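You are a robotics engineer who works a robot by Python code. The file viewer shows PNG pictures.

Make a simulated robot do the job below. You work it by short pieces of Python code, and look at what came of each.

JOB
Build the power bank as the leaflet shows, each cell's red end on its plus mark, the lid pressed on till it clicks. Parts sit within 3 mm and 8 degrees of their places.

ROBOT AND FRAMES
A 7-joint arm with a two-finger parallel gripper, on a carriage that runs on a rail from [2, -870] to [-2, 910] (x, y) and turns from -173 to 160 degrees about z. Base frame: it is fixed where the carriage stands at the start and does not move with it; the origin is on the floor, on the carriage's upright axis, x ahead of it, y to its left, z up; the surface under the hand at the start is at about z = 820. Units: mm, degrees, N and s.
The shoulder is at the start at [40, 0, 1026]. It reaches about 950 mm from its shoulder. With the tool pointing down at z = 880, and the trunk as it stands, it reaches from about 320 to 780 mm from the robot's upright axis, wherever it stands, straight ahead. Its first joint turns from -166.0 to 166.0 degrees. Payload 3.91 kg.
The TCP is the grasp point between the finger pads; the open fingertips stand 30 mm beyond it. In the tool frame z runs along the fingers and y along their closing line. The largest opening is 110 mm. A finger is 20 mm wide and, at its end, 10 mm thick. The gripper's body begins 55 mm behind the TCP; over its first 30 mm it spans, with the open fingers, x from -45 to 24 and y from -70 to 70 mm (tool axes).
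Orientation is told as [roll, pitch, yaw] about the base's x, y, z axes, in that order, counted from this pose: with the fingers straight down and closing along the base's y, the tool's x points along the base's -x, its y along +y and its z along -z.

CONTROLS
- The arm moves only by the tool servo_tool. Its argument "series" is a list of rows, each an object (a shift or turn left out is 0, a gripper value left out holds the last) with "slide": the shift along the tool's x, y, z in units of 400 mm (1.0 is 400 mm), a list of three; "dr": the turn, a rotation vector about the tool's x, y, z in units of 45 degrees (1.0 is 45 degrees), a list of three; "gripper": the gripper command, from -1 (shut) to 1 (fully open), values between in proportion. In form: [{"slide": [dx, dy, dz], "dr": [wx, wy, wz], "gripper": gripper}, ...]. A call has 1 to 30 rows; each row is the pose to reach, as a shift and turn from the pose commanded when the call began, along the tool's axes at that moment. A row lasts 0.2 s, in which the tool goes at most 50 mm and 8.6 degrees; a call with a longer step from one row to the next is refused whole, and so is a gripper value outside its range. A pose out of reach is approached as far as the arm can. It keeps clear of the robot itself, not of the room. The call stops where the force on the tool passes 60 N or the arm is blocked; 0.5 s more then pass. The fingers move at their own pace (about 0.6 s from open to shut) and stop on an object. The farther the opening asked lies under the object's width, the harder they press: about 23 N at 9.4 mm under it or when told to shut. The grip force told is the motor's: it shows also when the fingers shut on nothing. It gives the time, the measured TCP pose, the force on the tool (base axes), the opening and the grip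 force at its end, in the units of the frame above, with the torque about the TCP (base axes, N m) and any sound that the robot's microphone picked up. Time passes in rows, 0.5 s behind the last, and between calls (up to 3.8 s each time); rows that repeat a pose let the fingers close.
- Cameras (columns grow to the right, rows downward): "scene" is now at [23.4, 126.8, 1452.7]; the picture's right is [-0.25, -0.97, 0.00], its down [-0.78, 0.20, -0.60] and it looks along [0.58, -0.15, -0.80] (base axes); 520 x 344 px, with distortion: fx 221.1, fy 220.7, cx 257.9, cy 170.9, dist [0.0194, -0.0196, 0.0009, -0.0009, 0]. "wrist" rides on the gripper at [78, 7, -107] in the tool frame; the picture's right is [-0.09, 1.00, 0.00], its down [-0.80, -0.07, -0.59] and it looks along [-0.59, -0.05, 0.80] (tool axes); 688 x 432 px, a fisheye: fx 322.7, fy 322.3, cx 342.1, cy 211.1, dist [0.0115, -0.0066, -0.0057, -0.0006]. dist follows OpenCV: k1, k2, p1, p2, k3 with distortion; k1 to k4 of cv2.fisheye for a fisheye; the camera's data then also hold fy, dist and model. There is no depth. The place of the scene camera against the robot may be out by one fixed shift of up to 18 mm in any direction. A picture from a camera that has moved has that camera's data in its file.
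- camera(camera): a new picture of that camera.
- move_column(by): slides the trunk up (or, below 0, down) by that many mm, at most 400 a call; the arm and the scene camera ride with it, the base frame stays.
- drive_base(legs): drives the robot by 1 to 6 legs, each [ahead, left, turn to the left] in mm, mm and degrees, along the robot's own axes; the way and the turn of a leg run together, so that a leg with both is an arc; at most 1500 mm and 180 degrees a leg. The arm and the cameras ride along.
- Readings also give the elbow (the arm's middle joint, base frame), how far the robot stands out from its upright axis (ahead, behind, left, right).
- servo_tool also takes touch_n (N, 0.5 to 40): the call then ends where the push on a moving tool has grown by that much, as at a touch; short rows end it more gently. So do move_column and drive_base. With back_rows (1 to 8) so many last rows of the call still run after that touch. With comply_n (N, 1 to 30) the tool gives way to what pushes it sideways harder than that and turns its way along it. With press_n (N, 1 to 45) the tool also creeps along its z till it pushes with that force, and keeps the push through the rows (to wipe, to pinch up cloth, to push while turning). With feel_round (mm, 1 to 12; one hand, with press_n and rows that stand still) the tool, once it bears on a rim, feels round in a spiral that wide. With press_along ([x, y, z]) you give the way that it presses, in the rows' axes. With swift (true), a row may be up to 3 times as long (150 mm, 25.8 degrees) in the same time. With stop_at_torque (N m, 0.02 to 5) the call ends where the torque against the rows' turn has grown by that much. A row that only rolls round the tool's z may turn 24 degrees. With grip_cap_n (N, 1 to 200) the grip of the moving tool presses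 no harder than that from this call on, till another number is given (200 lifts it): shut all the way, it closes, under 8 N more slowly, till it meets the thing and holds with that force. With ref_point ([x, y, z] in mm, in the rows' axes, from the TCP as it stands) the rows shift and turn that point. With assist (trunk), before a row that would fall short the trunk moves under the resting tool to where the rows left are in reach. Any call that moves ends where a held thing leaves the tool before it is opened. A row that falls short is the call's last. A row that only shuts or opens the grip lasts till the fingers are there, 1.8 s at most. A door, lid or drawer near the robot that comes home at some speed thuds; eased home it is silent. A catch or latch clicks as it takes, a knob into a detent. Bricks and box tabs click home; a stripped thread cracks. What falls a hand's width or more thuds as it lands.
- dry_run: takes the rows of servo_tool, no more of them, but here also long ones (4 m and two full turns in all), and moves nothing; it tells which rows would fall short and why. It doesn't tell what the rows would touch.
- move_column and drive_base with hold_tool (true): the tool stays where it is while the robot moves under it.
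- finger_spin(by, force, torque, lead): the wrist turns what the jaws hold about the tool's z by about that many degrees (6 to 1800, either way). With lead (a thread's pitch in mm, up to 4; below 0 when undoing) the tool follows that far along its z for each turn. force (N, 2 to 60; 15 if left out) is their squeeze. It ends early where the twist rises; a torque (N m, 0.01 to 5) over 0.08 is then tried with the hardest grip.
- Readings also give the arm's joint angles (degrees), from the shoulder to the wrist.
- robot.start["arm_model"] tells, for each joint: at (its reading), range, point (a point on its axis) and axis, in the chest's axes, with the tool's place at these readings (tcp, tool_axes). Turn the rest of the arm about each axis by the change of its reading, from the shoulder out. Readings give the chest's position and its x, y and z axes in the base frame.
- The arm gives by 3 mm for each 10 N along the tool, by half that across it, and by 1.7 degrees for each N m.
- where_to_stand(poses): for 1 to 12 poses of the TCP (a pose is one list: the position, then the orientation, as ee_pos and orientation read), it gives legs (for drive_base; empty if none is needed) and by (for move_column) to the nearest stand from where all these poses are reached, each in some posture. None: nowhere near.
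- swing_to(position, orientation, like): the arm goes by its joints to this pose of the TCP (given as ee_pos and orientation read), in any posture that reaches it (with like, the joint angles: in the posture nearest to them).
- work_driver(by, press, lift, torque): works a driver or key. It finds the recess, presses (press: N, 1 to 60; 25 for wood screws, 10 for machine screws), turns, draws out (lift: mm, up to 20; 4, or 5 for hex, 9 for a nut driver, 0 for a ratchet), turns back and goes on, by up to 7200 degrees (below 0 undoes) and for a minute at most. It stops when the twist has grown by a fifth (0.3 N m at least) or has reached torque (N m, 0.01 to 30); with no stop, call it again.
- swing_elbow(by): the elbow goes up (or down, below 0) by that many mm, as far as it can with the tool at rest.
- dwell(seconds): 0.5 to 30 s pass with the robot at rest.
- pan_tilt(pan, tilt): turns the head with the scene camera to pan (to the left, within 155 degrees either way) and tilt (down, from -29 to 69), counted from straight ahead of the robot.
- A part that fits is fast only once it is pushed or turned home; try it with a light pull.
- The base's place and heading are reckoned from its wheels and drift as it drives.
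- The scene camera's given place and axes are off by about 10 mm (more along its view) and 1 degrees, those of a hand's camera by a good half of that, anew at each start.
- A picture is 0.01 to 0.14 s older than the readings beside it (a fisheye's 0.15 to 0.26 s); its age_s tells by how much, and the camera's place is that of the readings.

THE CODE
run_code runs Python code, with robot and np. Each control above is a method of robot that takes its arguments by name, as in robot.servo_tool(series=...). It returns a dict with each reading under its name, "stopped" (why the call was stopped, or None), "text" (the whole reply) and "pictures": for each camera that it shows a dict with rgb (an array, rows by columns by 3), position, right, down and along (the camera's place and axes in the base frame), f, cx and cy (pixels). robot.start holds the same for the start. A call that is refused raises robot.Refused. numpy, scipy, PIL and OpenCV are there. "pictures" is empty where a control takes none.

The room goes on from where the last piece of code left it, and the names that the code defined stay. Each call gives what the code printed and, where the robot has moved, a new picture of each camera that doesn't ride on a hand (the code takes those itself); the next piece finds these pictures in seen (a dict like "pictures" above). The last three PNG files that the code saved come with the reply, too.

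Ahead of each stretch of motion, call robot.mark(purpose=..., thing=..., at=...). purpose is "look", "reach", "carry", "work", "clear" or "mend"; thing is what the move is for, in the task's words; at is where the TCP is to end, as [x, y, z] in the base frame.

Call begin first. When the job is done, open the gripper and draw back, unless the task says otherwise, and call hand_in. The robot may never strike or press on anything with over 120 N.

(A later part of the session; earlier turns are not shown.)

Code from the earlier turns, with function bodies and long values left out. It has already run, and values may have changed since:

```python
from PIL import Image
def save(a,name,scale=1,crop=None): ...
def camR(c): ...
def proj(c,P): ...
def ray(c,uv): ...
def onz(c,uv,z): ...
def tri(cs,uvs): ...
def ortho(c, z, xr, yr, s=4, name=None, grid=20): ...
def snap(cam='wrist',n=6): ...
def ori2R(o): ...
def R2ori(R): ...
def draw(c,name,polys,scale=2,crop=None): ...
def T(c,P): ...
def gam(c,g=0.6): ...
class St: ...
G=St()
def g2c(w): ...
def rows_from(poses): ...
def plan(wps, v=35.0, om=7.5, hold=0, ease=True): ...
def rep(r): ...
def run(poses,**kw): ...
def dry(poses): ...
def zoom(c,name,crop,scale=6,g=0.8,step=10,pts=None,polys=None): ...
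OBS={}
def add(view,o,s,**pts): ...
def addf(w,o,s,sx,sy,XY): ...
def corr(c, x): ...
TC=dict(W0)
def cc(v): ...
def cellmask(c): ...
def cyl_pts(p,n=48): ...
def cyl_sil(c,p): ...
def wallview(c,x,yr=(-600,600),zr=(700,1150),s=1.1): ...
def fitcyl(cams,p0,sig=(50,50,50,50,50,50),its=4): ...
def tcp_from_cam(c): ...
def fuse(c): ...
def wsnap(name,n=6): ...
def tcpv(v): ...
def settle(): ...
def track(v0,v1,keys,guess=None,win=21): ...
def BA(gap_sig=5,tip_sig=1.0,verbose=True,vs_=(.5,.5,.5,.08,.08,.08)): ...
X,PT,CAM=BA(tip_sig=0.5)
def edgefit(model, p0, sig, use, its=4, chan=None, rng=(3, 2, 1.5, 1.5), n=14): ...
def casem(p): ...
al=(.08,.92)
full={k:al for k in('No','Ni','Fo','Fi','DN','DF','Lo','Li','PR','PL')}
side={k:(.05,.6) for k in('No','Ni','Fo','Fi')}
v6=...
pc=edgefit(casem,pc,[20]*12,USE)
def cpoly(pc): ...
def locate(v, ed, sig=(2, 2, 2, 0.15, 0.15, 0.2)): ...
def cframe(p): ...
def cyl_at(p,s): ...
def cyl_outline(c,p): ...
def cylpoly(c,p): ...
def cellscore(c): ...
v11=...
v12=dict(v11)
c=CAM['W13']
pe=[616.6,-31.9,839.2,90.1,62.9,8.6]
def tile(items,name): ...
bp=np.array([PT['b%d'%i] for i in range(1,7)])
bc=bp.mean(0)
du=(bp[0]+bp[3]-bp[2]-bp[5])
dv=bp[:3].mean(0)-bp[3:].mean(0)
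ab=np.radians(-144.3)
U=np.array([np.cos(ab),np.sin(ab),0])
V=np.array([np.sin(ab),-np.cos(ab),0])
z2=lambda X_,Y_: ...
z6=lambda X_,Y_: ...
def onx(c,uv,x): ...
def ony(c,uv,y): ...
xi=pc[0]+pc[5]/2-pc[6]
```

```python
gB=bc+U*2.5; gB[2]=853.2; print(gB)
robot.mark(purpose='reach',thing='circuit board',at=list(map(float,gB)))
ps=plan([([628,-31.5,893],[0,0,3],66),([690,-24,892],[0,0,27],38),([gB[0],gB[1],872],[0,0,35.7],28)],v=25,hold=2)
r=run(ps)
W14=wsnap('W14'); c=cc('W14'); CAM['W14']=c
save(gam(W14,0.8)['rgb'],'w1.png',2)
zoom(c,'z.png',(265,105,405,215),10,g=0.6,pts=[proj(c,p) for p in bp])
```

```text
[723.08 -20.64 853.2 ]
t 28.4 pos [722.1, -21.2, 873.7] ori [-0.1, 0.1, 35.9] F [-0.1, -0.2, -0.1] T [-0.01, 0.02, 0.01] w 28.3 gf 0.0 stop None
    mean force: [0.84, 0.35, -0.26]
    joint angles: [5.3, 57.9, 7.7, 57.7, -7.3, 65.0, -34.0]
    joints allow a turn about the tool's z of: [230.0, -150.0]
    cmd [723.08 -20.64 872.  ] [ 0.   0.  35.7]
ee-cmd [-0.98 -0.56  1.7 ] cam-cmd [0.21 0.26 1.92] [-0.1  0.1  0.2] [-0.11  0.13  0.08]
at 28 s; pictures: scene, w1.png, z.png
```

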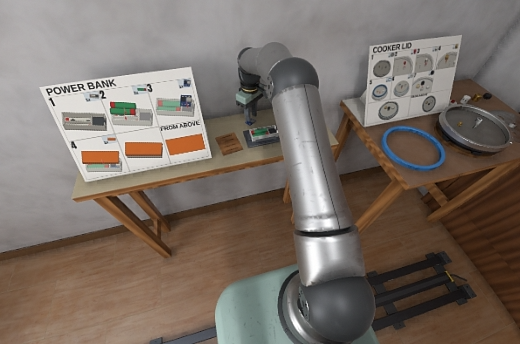

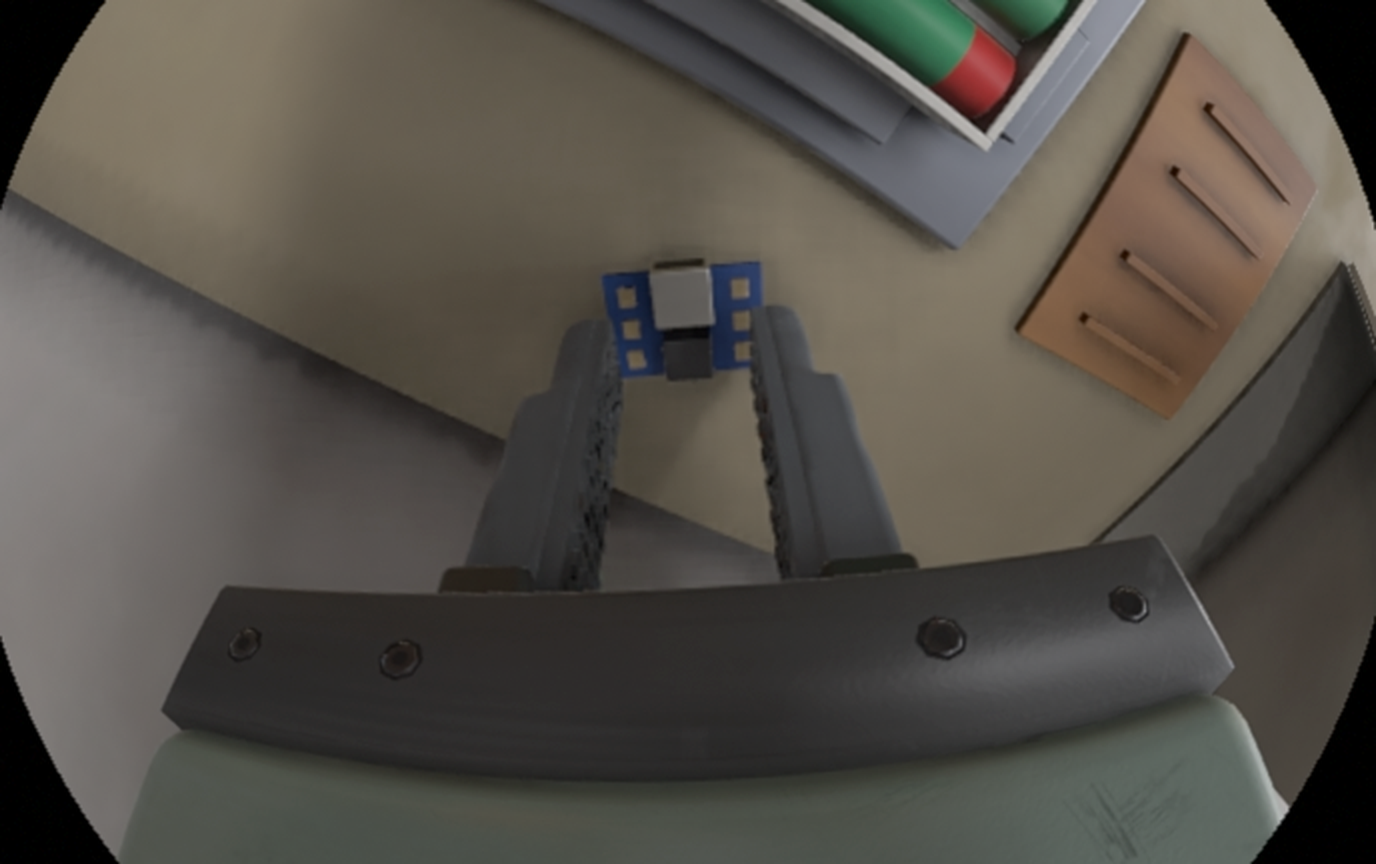

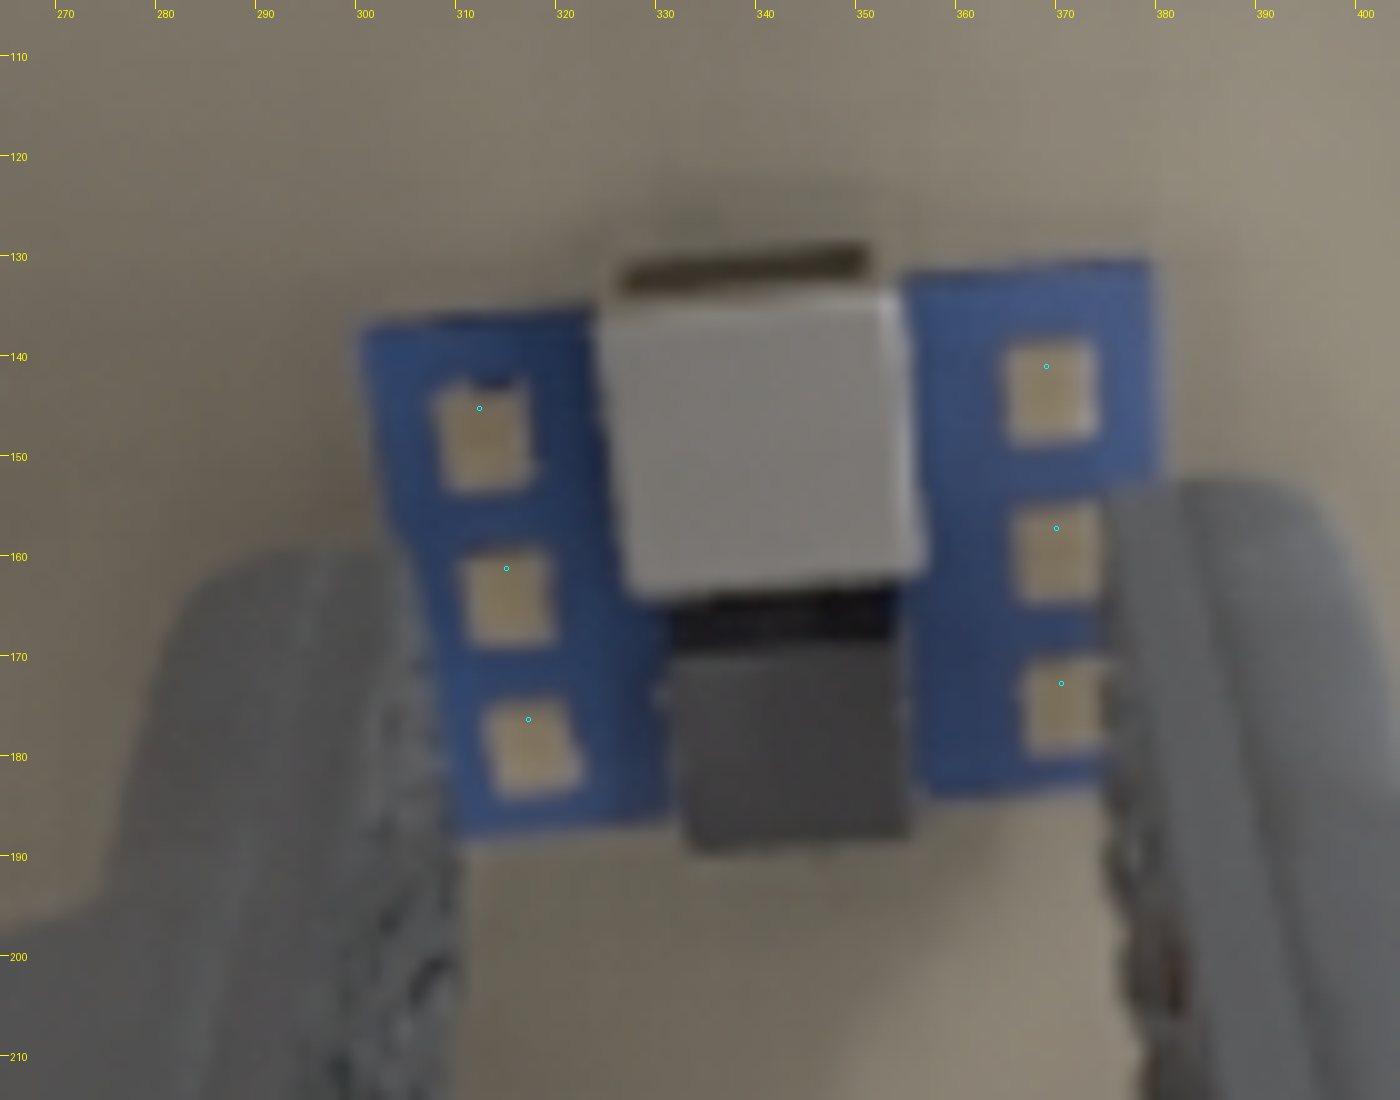

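```python
add('W14',(265,105),10,b1=(1051,393),b2=(1060,554),b3=(1068,707),b4=(484,438),b5=(509,599),b6=(531,749))
addf(28.3,(265,105),10,1,-1,(410,547));addf(28.3,(265,105),10,1,1,(1100,485))
locate('W14',{'Fo':(.55,.95),'Fi':(.55,.95),'Lo':(.3,.92),'Li':(.3,.92)})
OBS['FL']['W14']=proj(CAM['W14'],casem(pc)['Fo'][1]); print(OBS['FL']['W14'])
Xold,pcold=X.copy(),pc.copy()
X,PT,CAMn=BA(tip_sig=0.5); CAM.update(CAMn)
USE=[(CAM['W1'],full),(CAM['W2'],full),(CAM['W3'],side),(CAM['W5'],side),(CAM['W6'],v6)]
pc=edgefit(casem,pc,[20]*12,USE)
bp=np.array([PT['b%d'%i] for i in range(1,7)]); bc=bp.mean(0); du=(bp[0]+bp[3]-bp[2]-bp[5]); dv=bp[:3].mean(0)-bp[3:].mean(0)
print(bc,np.degrees(np.arctan2(du[1],du[0])),np.degrees(np.arctan2(dv[1],dv[0])),np.linalg.norm(du)/4,np.linalg.norm(dv))
p,Rt=tcpv('W14'); print('tcp',p,R2ori(Rt),'board in tool',Rt.T@(bc-p))
z14=lambda X_,Y_:[265+X_/10-.5,105+Y_/10-.5]
for k,a,zz in [('f+',(1158,272),bc[2]),('f-',(353,335),bc[2]),('b',(600,830),bc[2]),('b',(1000,798),bc[2]),('usb f+',(905,292),bc[2]+6.5),('usb f-',(597,318),bc[2]+6.5),('usb b+',(927,575),bc[2]+6.5),('usb b-',(626,604),bc[2]+6.5),('chip b+',(912,838),bc[2]+8.5),('chip b-',(686,855),bc[2]+8.5)]:
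    d=onz(CAM['W14'],[z14(*a)],zz)[0]-bc; print(k,round(d@U,2),round(d@V,2))
```

```text
W14 dx [ 0.81 -0.44  0.16 -0.01  0.12 -0.26] med 0.09768127484073261 tcp [722.6  -21.77 872.74] [-0.01  0.08 35.52] tip [722.58 -21.8  842.74]
[492.61  75.78]
cost 73.96731291729392 dof 170 max 1.98792632773978
x [-6.04  0.25 11.22 -0.2   0.15  0.02  0.87  9.56 29.92]
sd [0.4  0.35 0.7  0.14 0.12 0.07 0.16 0.08 0.5 ]
NR [ 605.07 -101.58  849.42] [0.39 0.33 0.77]
NL [604.82   3.49 849.5 ] [0.4  0.35 0.78]
FL [650.02   3.53 849.59] [0.41 0.36 0.78]
FR [ 650.58 -101.44  849.67] [0.37 0.31 0.75]
pN [616.94 -46.15 831.19] [0.39 0.29 0.82]
pF [638.33 -17.99 831.2 ] [0.41 0.31 0.84]
mN [616.8   -9.03 831.13] [0.4  0.32 0.84]
mF [638.57 -55.68 831.14] [0.41 0.29 0.84]
jNR [ 583.76 -123.23  826.4 ] [0.65 0.54 1.08]
jFR [ 671.57 -122.44  828.62] [0.54 0.55 1.15]
jFL [671.79  25.33 826.82] [2.07 1.47 3.99]
jNL [584.13  25.96 825.03] [2.08 1.8  8.15]
b1 [710.1  -12.8  822.82] [0.49 0.35 0.94]
b2 [717.36  -7.48 822.73] [0.51 0.36 0.95]
b3 [724.66  -2.26 822.78] [0.54 0.37 0.95]
b4 [726.48 -35.54 822.73] [0.54 0.33 0.97]
b5 [733.79 -30.15 822.68] [0.56 0.34 0.97]
b6 [741.03 -24.93 822.74] [0.59 0.35 0.97]
lNL [ 618.11 -136.    828.97] [0.41 0.38 0.82]
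lFL [ 665.17 -152.91  829.04] [0.43 0.44 0.84]
lFR [ 628.   -256.02  828.99] [0.58 0.79 0.85]
lNR [ 581.68 -238.74  829.01] [0.57 0.74 0.85]
W0 [-0.11 -0.04  0.01  0.05 -0.07  0.02]
W1 [ 0.31  0.51 -1.   -0.07 -0.02  0.07]
W14 [ 0.34 -0.08  0.34 -0.06  0.03 -0.07]
W2 [ 1.57  0.86 -1.42 -0.06  0.03  0.03]
W3 [ 0.68  0.04 -0.29 -0.1   0.08  0.34]
W4 [ 0.19 -0.22 -2.39  0.04  0.04  0.02]
W5 [-0.01  0.24  0.29 -0.01 -0.02 -0.02]
W6 [-0.16 -0.02  0.04  0.04  0.01  0.02]
fit [627.74 -48.9  849.48   0.12 104.95  45.54   2.49 -17.52   2.74   3.22   2.83  10.04] n 779 med px 0.19786361047444131
[725.57 -18.86 822.75] -144.0086408590683 125.84406005324725 8.995353966438442 27.996214684853758
tcp [722.61 -21.09 872.49] [-0.05  0.14 35.72] board in tool [-3.82  0.12 49.74]
f+ 15.08 19.43
f- 15.15 -19.71
b -14.34 -10.97
b -14.15 10.25
usb f+ 17.61 7.16
usb f- 17.54 -7.1
usb b+ 2.76 7.22
usb b- 2.42 -7.42
chip b+ -10.91 5.54
chip b- -10.96 -5.81
at 28 s; pictures: none, as the robot has not moved
```

```python
tp=G.p+G.R@np.array([-0.9,0.12,18.7]); print(tp)
robot.mark(purpose='reach',thing='circuit board',at=list(map(float,tp)))
r=run(plan([(tp,[0,0,35.9],22)],v=5),touch_n=3)
if not r['stopped']:
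    r=run([(G.p,G.R,0)]*4,grip_cap_n=14)
W15=wsnap('W15'); c=cc('W15'); CAM['W15']=c
zoom(c,'z.png',(265,125,405,235),10,g=0.6,pts=[proj(c,p) for p in bp])
```

```text
[723.74 -20.02 853.3 ]
t 29.7 pos [723.3, -19.6, 853.3] ori [-0.2, 0.1, 35.9] F [-0.1, -0.7, 0.6] T [0.0, 0.02, -0.01] w 22.1 gf 0.1 stop None
    joint angles: [5.1, 59.3, 7.5, 58.1, -7.4, 63.1, -33.8]
    joints allow a turn about the tool's z of: [230.0, -150.0]
    cmd [723.74 -20.02 853.3 ] [ 0.   0.  35.9]
t 31.1 pos [723.2, -19.6, 853.3] ori [-0.2, 0.1, 35.9] F [-0.7, 0.5, -0.2] T [0.01, 0.0, -0.05] w 13.5 gf 13.3 stop None
    mean force: [0.12, -0.01, 0.16]
    joint angles: [5.1, 59.3, 7.5, 58.1, -7.4, 63.1, -33.8]
    joints allow a turn about the tool's z of: [230.0, -150.0]
    cmd [723.74 -20.02 853.3 ] [ 0.   0.  35.9]
ee-cmd [-0.54  0.42  0.  ] cam-cmd [-0.29  0.35  0.27] [-0.2  0.1  0. ] [-0.22  0.03 -0.23]
at 31 s; pictures: scene, z.png
```

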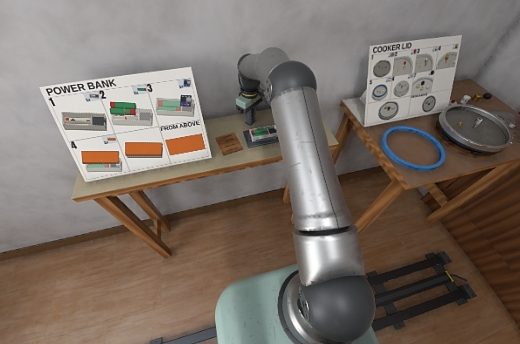

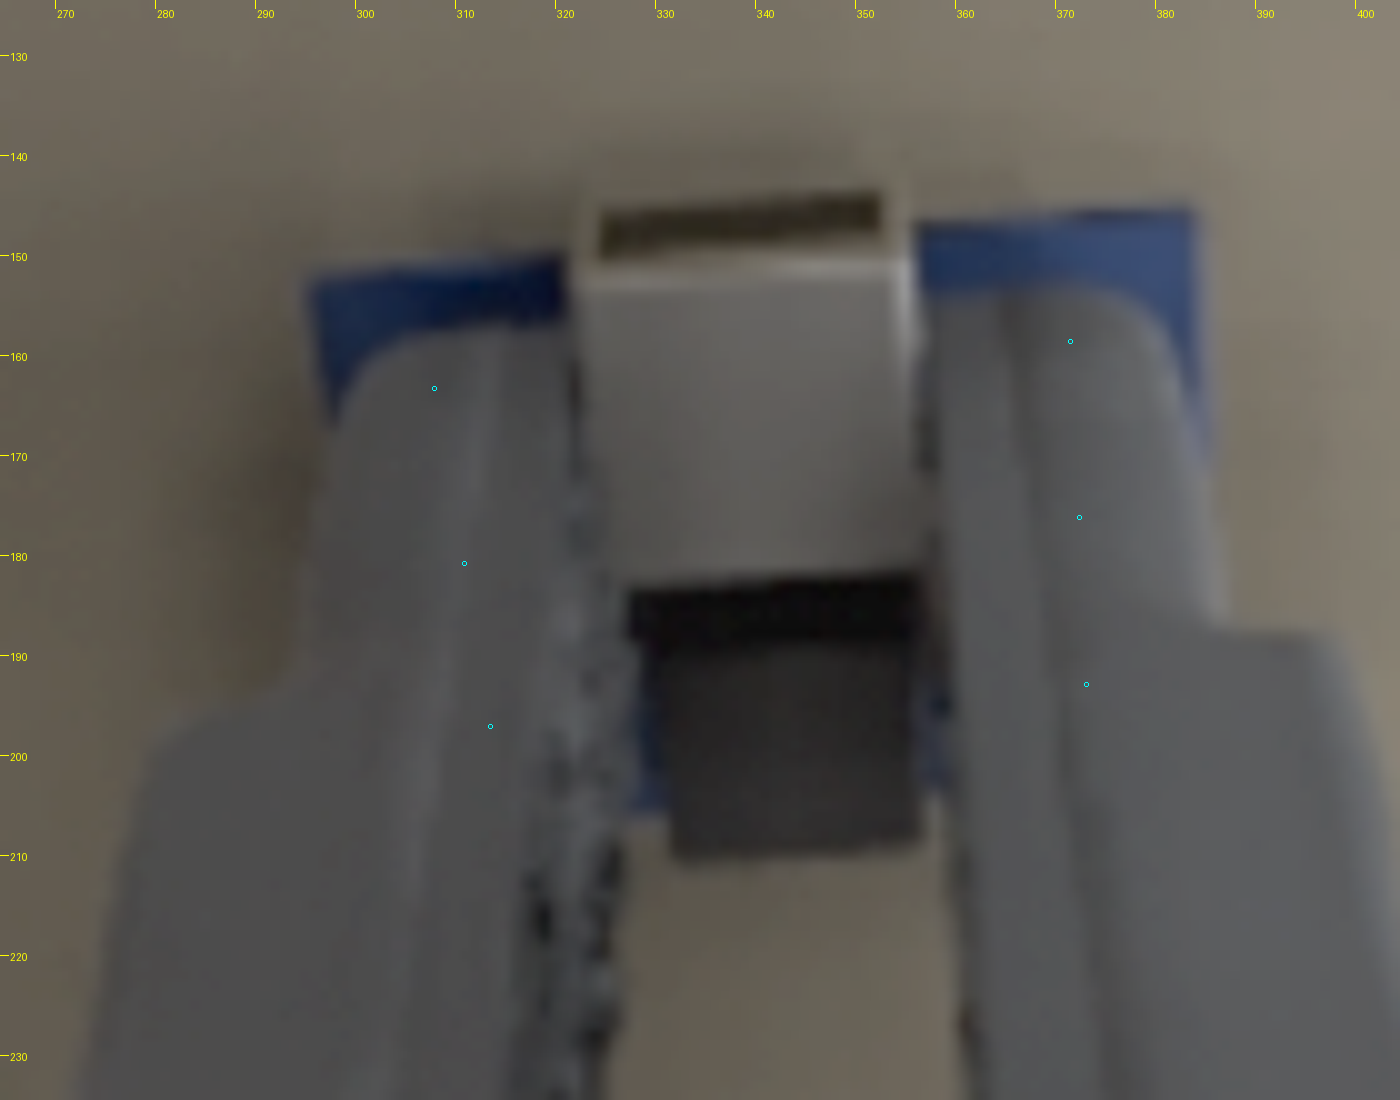

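```python
tc=corr(TC,X[:6]); z15=lambda X_,Y_:[265+X_/10-.5,125+Y_/10-.5]
for zz in(30.5,31,31.5): print(zz,onz(tc,[z15(1198,222),z15(303,287),z15(650,815),z15(940,797)],zz)[:,:2].ravel())
print(onz(tc,[z15(917,258),z15(570,287),z15(780,582)],24.3)[:,:2].ravel())
yk=(pc[1]-pc[4]/2+pc[6]+pc[1]+pc[7]-pc[8]/2)/2; print('pocket',pc[0]+0.07,yk)
robot.mark(purpose='carry',thing='circuit board into its pocket',at=[627.8,-85.8,868.5])
ps=plan([([718,-23.5,882],[0,0,39],None),([672,-56,899],[0,0,66],None),([627.8,-85.8,888],[0,0,90.1],None)],v=22,hold=2)
r=run(ps)
W16=wsnap('W16')
v16={'No':(.02,.3),'Ni':(.02,.3),'Fo':(.02,.3),'Fi':(.02,.3),'Ro':(.04,.96),'Ri':(.03,.97)}
c=cc('W16'); zoom(c,'z.png',(265,115,405,225),10,g=0.6,polys=cpoly(pc))
save(gam(W16,0.8)['rgb'],'w1.png',2)
```

```text
30.5 [ 12.15  19.34  12.43 -19.35 -16.86  -7.38 -17.01   6.49]
31 [ 11.91  19.39  12.19 -19.46 -17.21  -7.44 -17.36   6.49]
31.5 [ 11.68  19.44  11.96 -19.56 -17.56  -7.49 -17.71   6.49]
[14.3   7.18 14.23 -7.08 -0.69  0.27]
pocket 627.8140357400497 -83.34120654698776
t 33.6 pos [627.5, -83.9, 888.7] ori [-0.1, 0.0, 90.0] F [-0.2, -0.5, -0.4] T [0.02, 0.01, -0.01] w 13.5 gf 13.9 stop None
    mean force: [-0.29, -0.02, -0.04]
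    joint angles: [21.1, 43.9, 19.7, 85.1, -16.8, 53.9, -86.6]
    joints allow a turn about the tool's z of: [310.0, -110.0]
    cmd [627.8 -85.8 888. ] [ 0.   0.  90.1]
ee-cmd [-0.3  1.9  0.7] cam-cmd [-0.9   0.14  0.19] [-0.1  0.  -0.1] [-0.16  0.01 -0.12]
at 34 s; pictures: scene, z.png, w1.png
```

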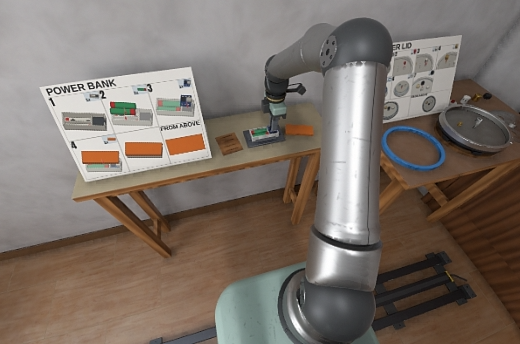

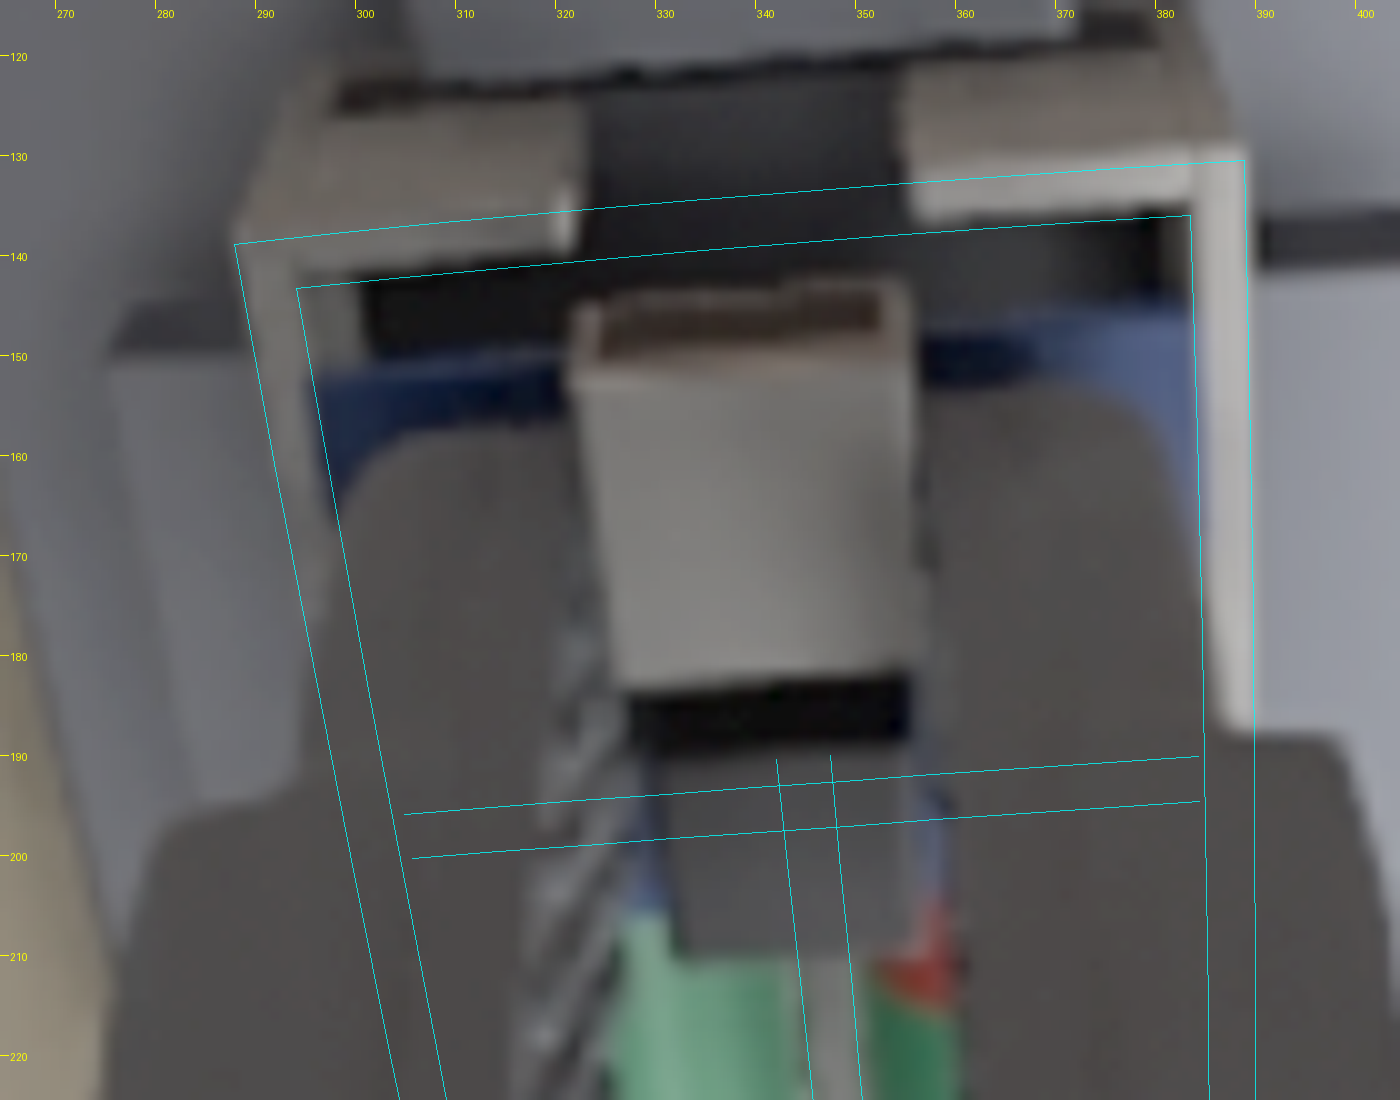

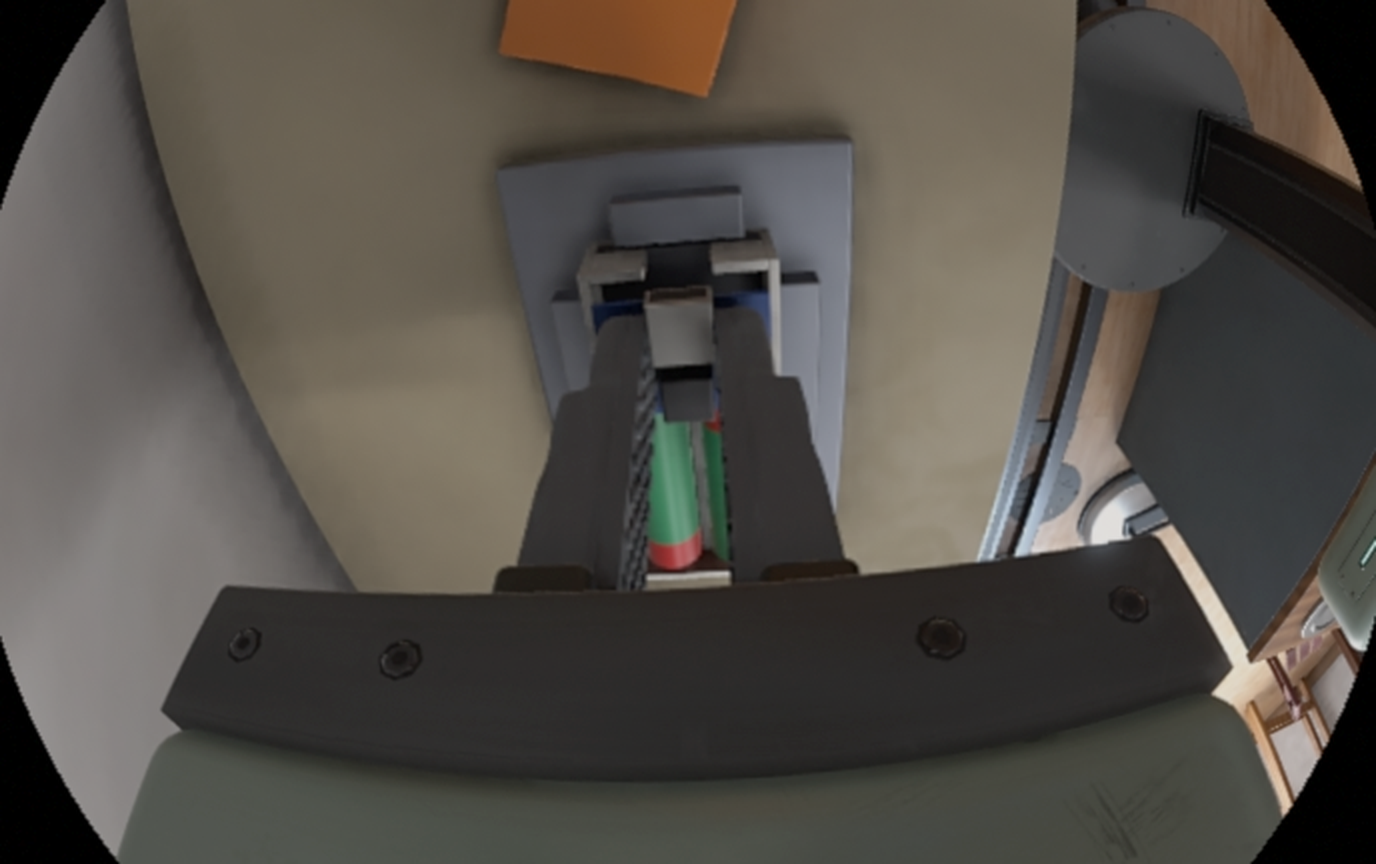

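```python
_casem=casem
def casem(p):
    E=_casem(p); E['Ri2']=E['Ri']; E['Ro2']=E['Ro']; return E
v16={'No':(.02,.25),'Ni':(.005,.05),'Fo':(.01,.06),'Ro':(.04,.3),'Ri':(.03,.28),'Ri2':(.72,.92),'Li':(.3,.7)}
p,Rt=locate('W16',v16)
bt=np.array([-2.5,0,30.8]); print('board centre',p+Rt@bt,'goal',627.81,yk)
zoom(CAM['W16'],'z.png',(225,0,455,310),4,g=0.7,polys=cpoly(pc),pts=[proj(CAM['W16'],PT[k]) for k in('lNL','lFL','jNR','jFR')])
```

```text
W16 dx [-0.46 -0.1  -0.15  0.07 -0.   -0.04] med 0.10323613159050588 tcp [627.6  -84.72 888.46] [-0.07 -0.06 90.  ] tip [627.63 -84.68 858.46]
board centre [627.63 -82.18 857.66] goal 627.81 -83.34120654698776
at 34 s; pictures: z.png
```

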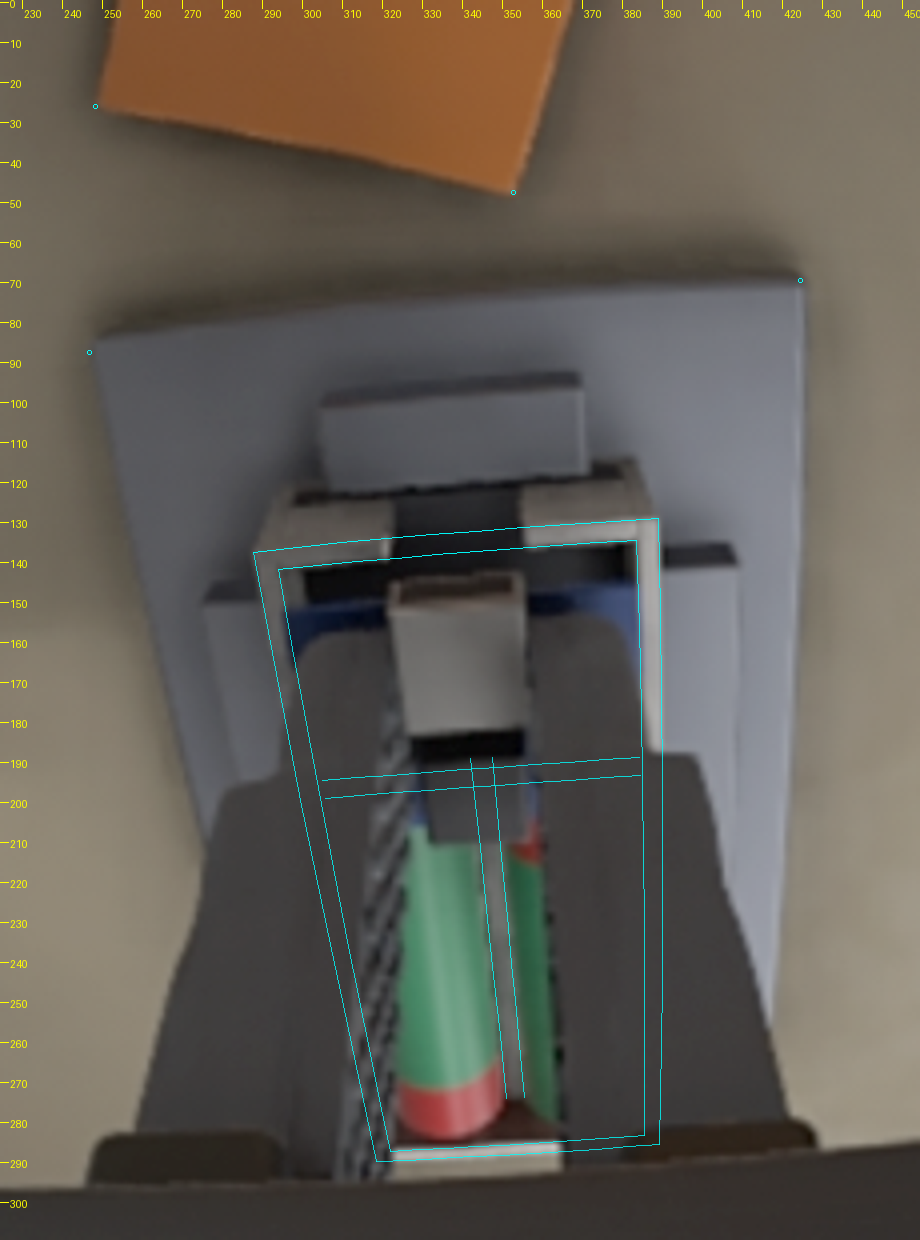

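```python
robot.mark(purpose='carry',thing='circuit board into its pocket',at=[627.95,-86.85,868])
Rb=ori2R([0,0,90.15])
ps=[(np.array([627.95,-86.85,z]),Rb,None) for z in (886.5,884.5,882.5,880.5,878.5,876.5,874.5,872.5,870.8,869.5,868.5,867.7,867,867,867)]
r=run(ps,touch_n=2.5)
if r['stopped']: settle()
W17=wsnap('W17')
p,Rt=locate('W17',{'No':(.02,.15),'Ro':(.04,.3),'Ri':(.03,.28),'Ri2':(.72,.92),'Fo':(.01,.06)}); print('board centre',p+Rt@bt)
zoom(CAM['W17'],'z.png',(265,125,405,235),10,g=0.6)
```

```text
t 36.5 pos [627.3, -85.6, 870.5] ori [-0.1, 0.1, 90.0] F [1.9, -0.4, 0.7] T [0.03, -0.01, -0.01] w 13.5 gf 13.6 stop stopped in row 12: the force on the tool changed by as much as was asked; the commanded pose now lies on the row's line, as far along as the tool got
    joint angles: [20.9, 45.3, 19.2, 85.5, -17.3, 52.0, -86.3]
    joints allow a turn about the tool's z of: [310.0, -110.0]
    stopped in row 12: the force on the tool changed by as much as was asked; the commanded pose now lies on the row's line, as far along as the tool got
    cmd [627.3 -85.6 870.5] [-0.1  0.1 90. ]
t 37.0 pos [627.3, -85.6, 870.5] ori [-0.1, 0.1, 90.0] F [0.8, 0.2, 0.5] T [0.01, 0.0, -0.01] w 13.5 gf 13.6 stop None
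    mean force: [-0.04, 0.08, 0.54]
    joint angles: [20.9, 45.3, 19.2, 85.5, -17.3, 52.0, -86.3]
ee-cmd [0. 0. 0.] cam-cmd [ 0.87 -1.26 -1.15] [ 0. -0.  0.] [-0.15 -0.05 -0.25]
W17 dx [ 0.    0.08  0.52 -0.   -0.02  0.09] med 0.16362890787357187 tcp [627.4  -85.92 869.69] [-0.19  0.09 90.  ] tip [627.5  -85.96 839.69]
board centre [627.5  -83.46 838.89]
at 37 s; pictures: scene, z.png
```

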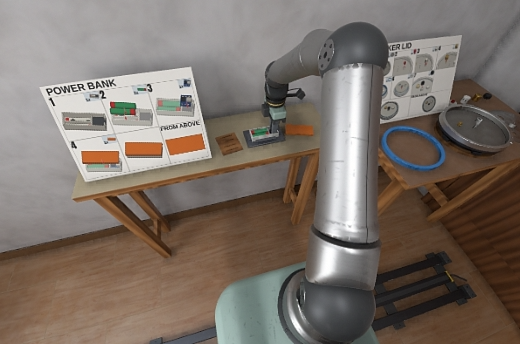

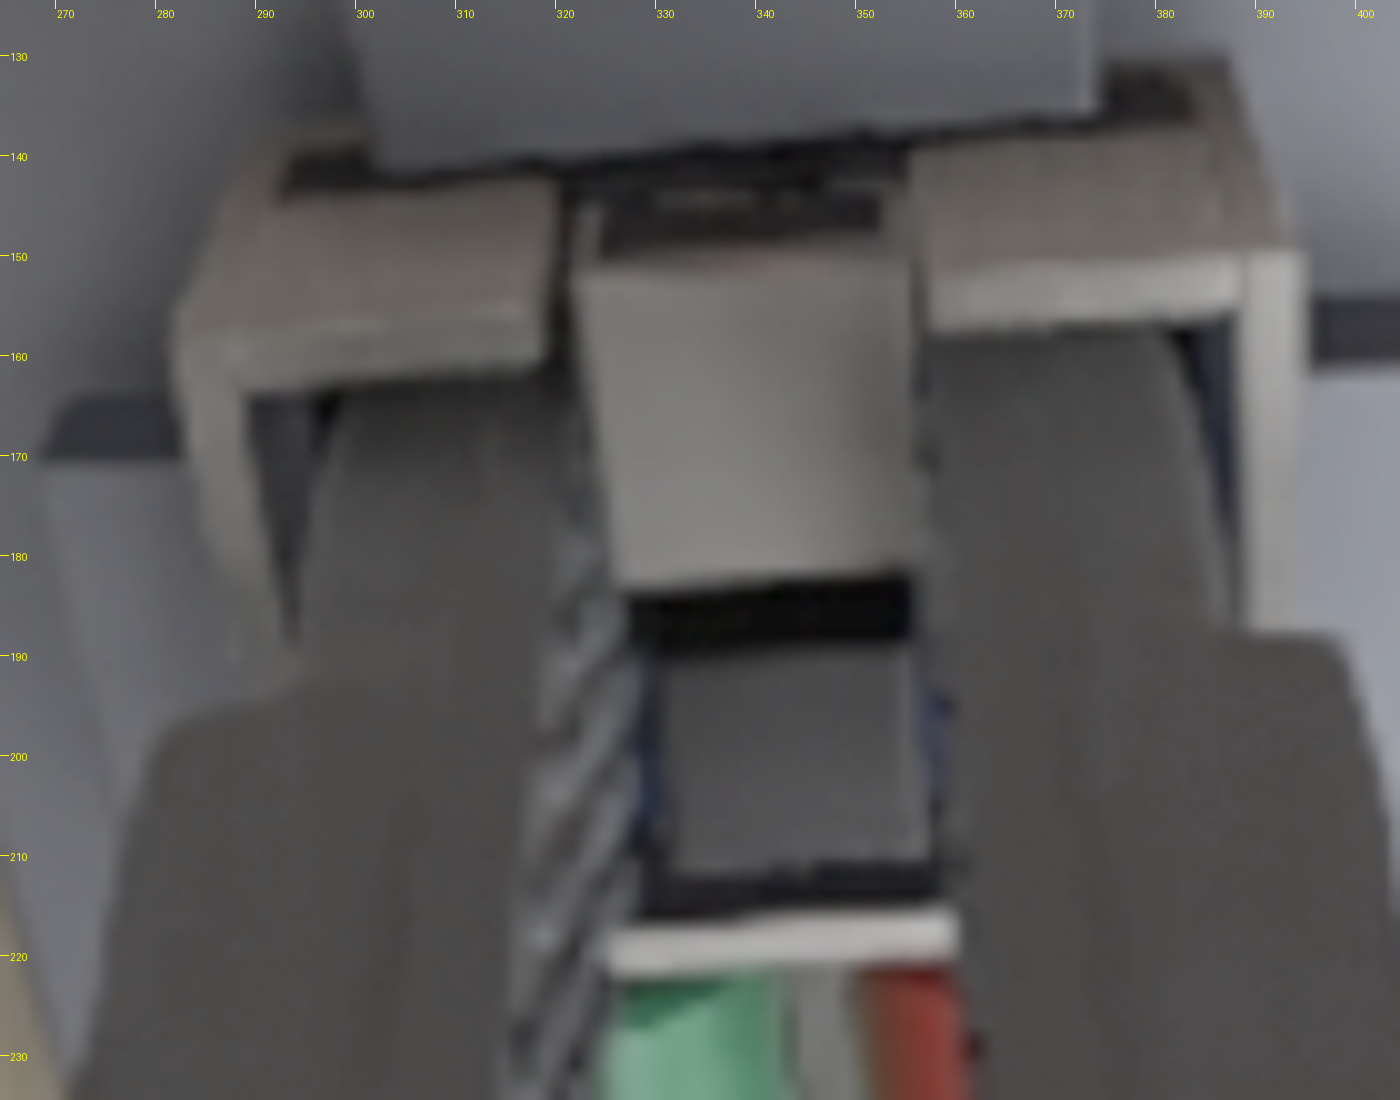

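```python
G.p=np.array([627.95,-86.85,869.3]); G.R=Rb
robot.mark(purpose='clear',thing='circuit board',at=[627.5,-100,897])
ps=[(G.p,Rb,17.0)]*3+[(G.p+[0,0,d],Rb,17.0) for d in(4,10,17)]+[(np.array([627.8,-90,893.]),Rb,17.0),(np.array([627.6,-96,896.]),Rb,45.)]+[(np.array([627.5,-100,897.]),Rb,66.)]*3
r=run(ps)
W18=wsnap('W18')
v18={'No':al,'Ni':al,'Fo':al,'Fi':al,'Ro':(.04,.3),'Ri':(.03,.28),'Ri2':(.72,.92),'PR':al}
locate('W18',v18)
zoom(CAM['W18'],'z.png',(255,125,425,305),7,g=0.7)
lc=np.mean([PT[k] for k in('lNL','lFL','lFR','lNR')],0); d=PT['lNL']+PT['lFL']-PT['lFR']-PT['lNR']; print(lc,np.degrees(np.arctan2(d[1],d[0])),np.linalg.norm(d)/2)
```

```text
t 39.4 pos [627.2, -100.0, 896.4] ori [-0.1, 0.1, 90.3] F [-0.9, -0.3, -0.8] T [0.0, -0.01, 0.0] w 65.6 gf 0.0 stop None
    mean force: [0.32, 0.15, -0.01]
    joint angles: [22.6, 43.3, 19.9, 84.2, -16.6, 55.2, -88.6]
    joints allow a turn about the tool's z of: [310.0, -110.0]
    cmd [ 627.5 -100.   897. ] [ 0.    0.   90.15]
ee-cmd [-0.3  0.  -0.6] cam-cmd [ 0.42 -0.38  1.07] [-0.1   0.1   0.15] [-0.19  0.1   0.16]
W18 dx [-0.9   0.01 -1.61 -0.1   0.01  0.05] med 0.2033121114105815 tcp [627.51 -99.36 898.61] [-0.13  0.17 90.29] tip [627.58 -99.45 868.61]
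[ 623.24 -195.92  829.  ] 70.32397882060287 109.30576034766108
at 39 s; pictures: scene, z.png
```

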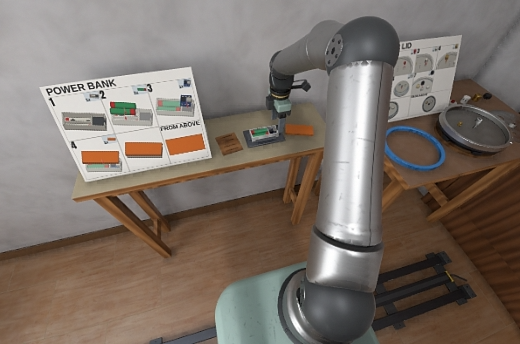

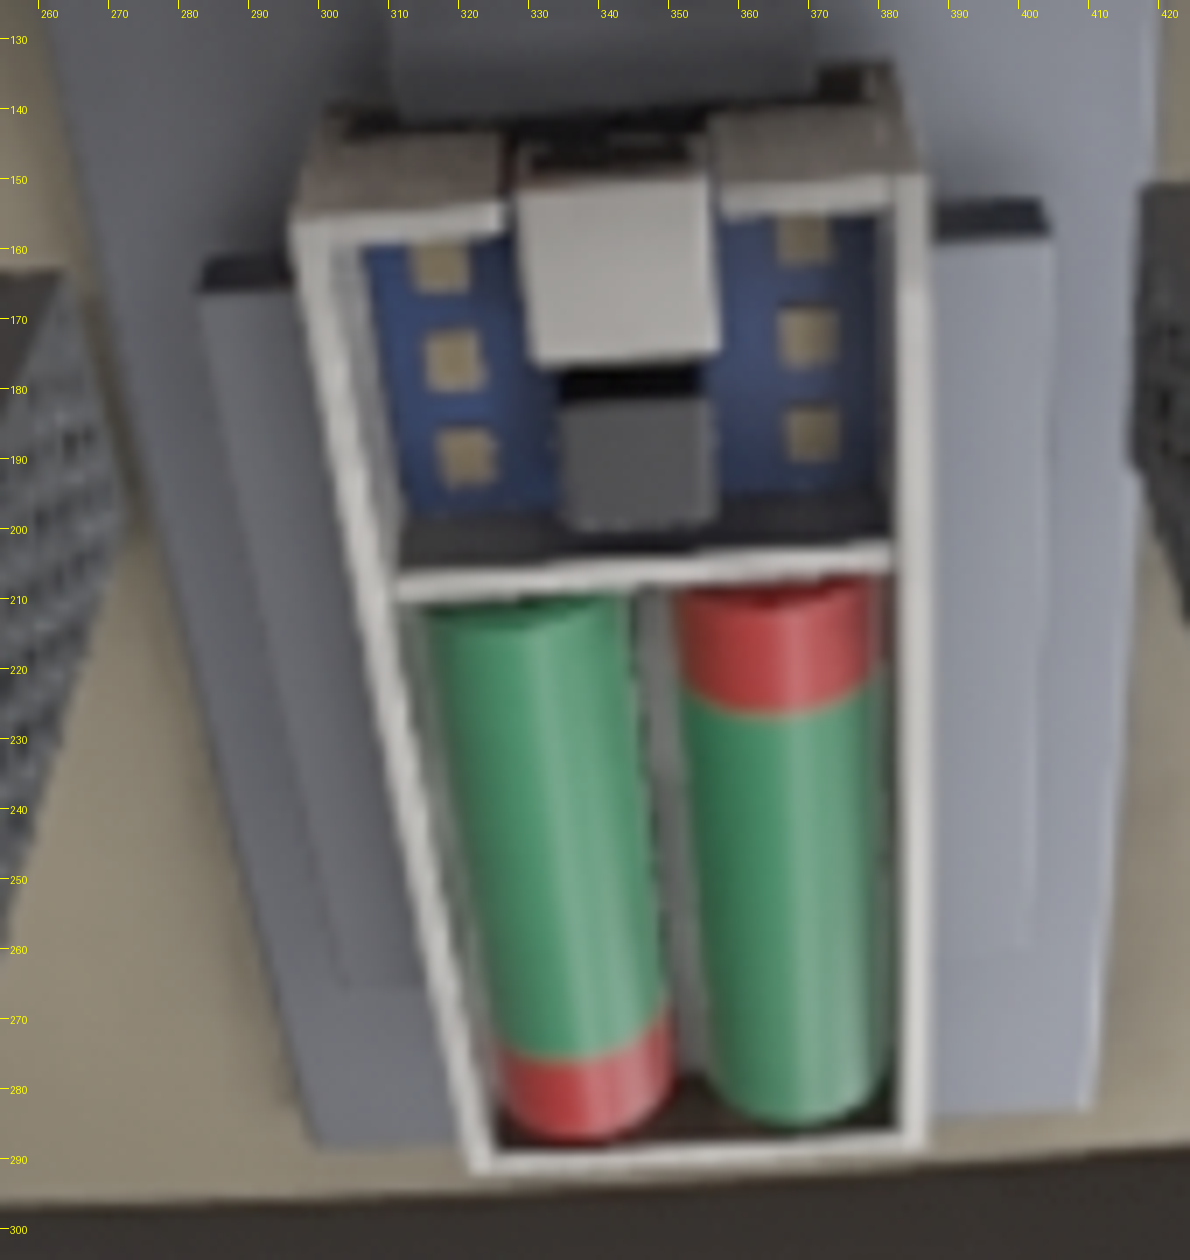

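```python
q=np.array([(808,335),(814,435),(455,360),(467,458)])/7-.5+[255,125]
for zz in(837,838,839,840):
    P=onz(CAM['W18'],q,zz); print(zz,np.linalg.norm(P[0]-P[2]),np.linalg.norm(P[1]-P[3]),np.linalg.norm(P[0]-P[1]),np.linalg.norm(P[2]-P[3]),(P[0]+P[2])/2)
oL=[0,0,70.3]; RL=ori2R(oL); hv=lc+RL[:,0]*16; hv[2]=869
robot.mark(purpose='reach',thing='lid',at=[623.2,-195.9,853])
r=run(plan([([622,-170,888],[0,0,77],None),(hv,oL,None)],v=28,hold=2))
W19=wsnap('W19'); c=cc('W19'); CAM['W19']=c
zoom(c,'z.png',(250,20,430,280),5,g=0.8,pts=[proj(c,PT[k]) for k in('lNL','lFL','lFR','lNR')])
zoom(c,'z2.png',(260,25,400,80),10,g=0.7)
```

```text
837 28.274403797910377 28.55973081614958 9.427231157548576 9.3402908375981 [627.6  -81.88 837.  ]
838 28.09430552932822 28.377815112182116 9.367182923777397 9.280796383889085 [627.56 -82.45 838.  ]
839 27.914207260746185 28.195899408214544 9.307134690006214 9.221301930180068 [627.51 -83.01 839.  ]
840 27.73410899216403 28.013983704246968 9.247086456235033 9.161807476471067 [627.47 -83.58 840.  ]
t 40.9 pos [617.6, -210.8, 869.3] ori [0.0, 0.0, 70.6] F [0.5, -0.3, 0.2] T [-0.02, -0.02, 0.01] w 65.6 gf 0.0 stop None
    mean force: [0.19, -0.35, -0.11]
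    joint angles: [29.1, 47.6, 14.5, 79.8, -13.1, 54.2, -81.9]
    joints allow a turn about the tool's z of: [300.0, -110.0]
    cmd [ 617.85 -210.98  869.  ] [ 0.   0.  70.3]
ee-cmd [-0.25  0.18  0.3 ] cam-cmd [-0.51  0.33  0.7 ] [0.  0.  0.3] [-0.17 -0.07  0.09]
at 41 s; pictures: scene, z.png, z2.png
```

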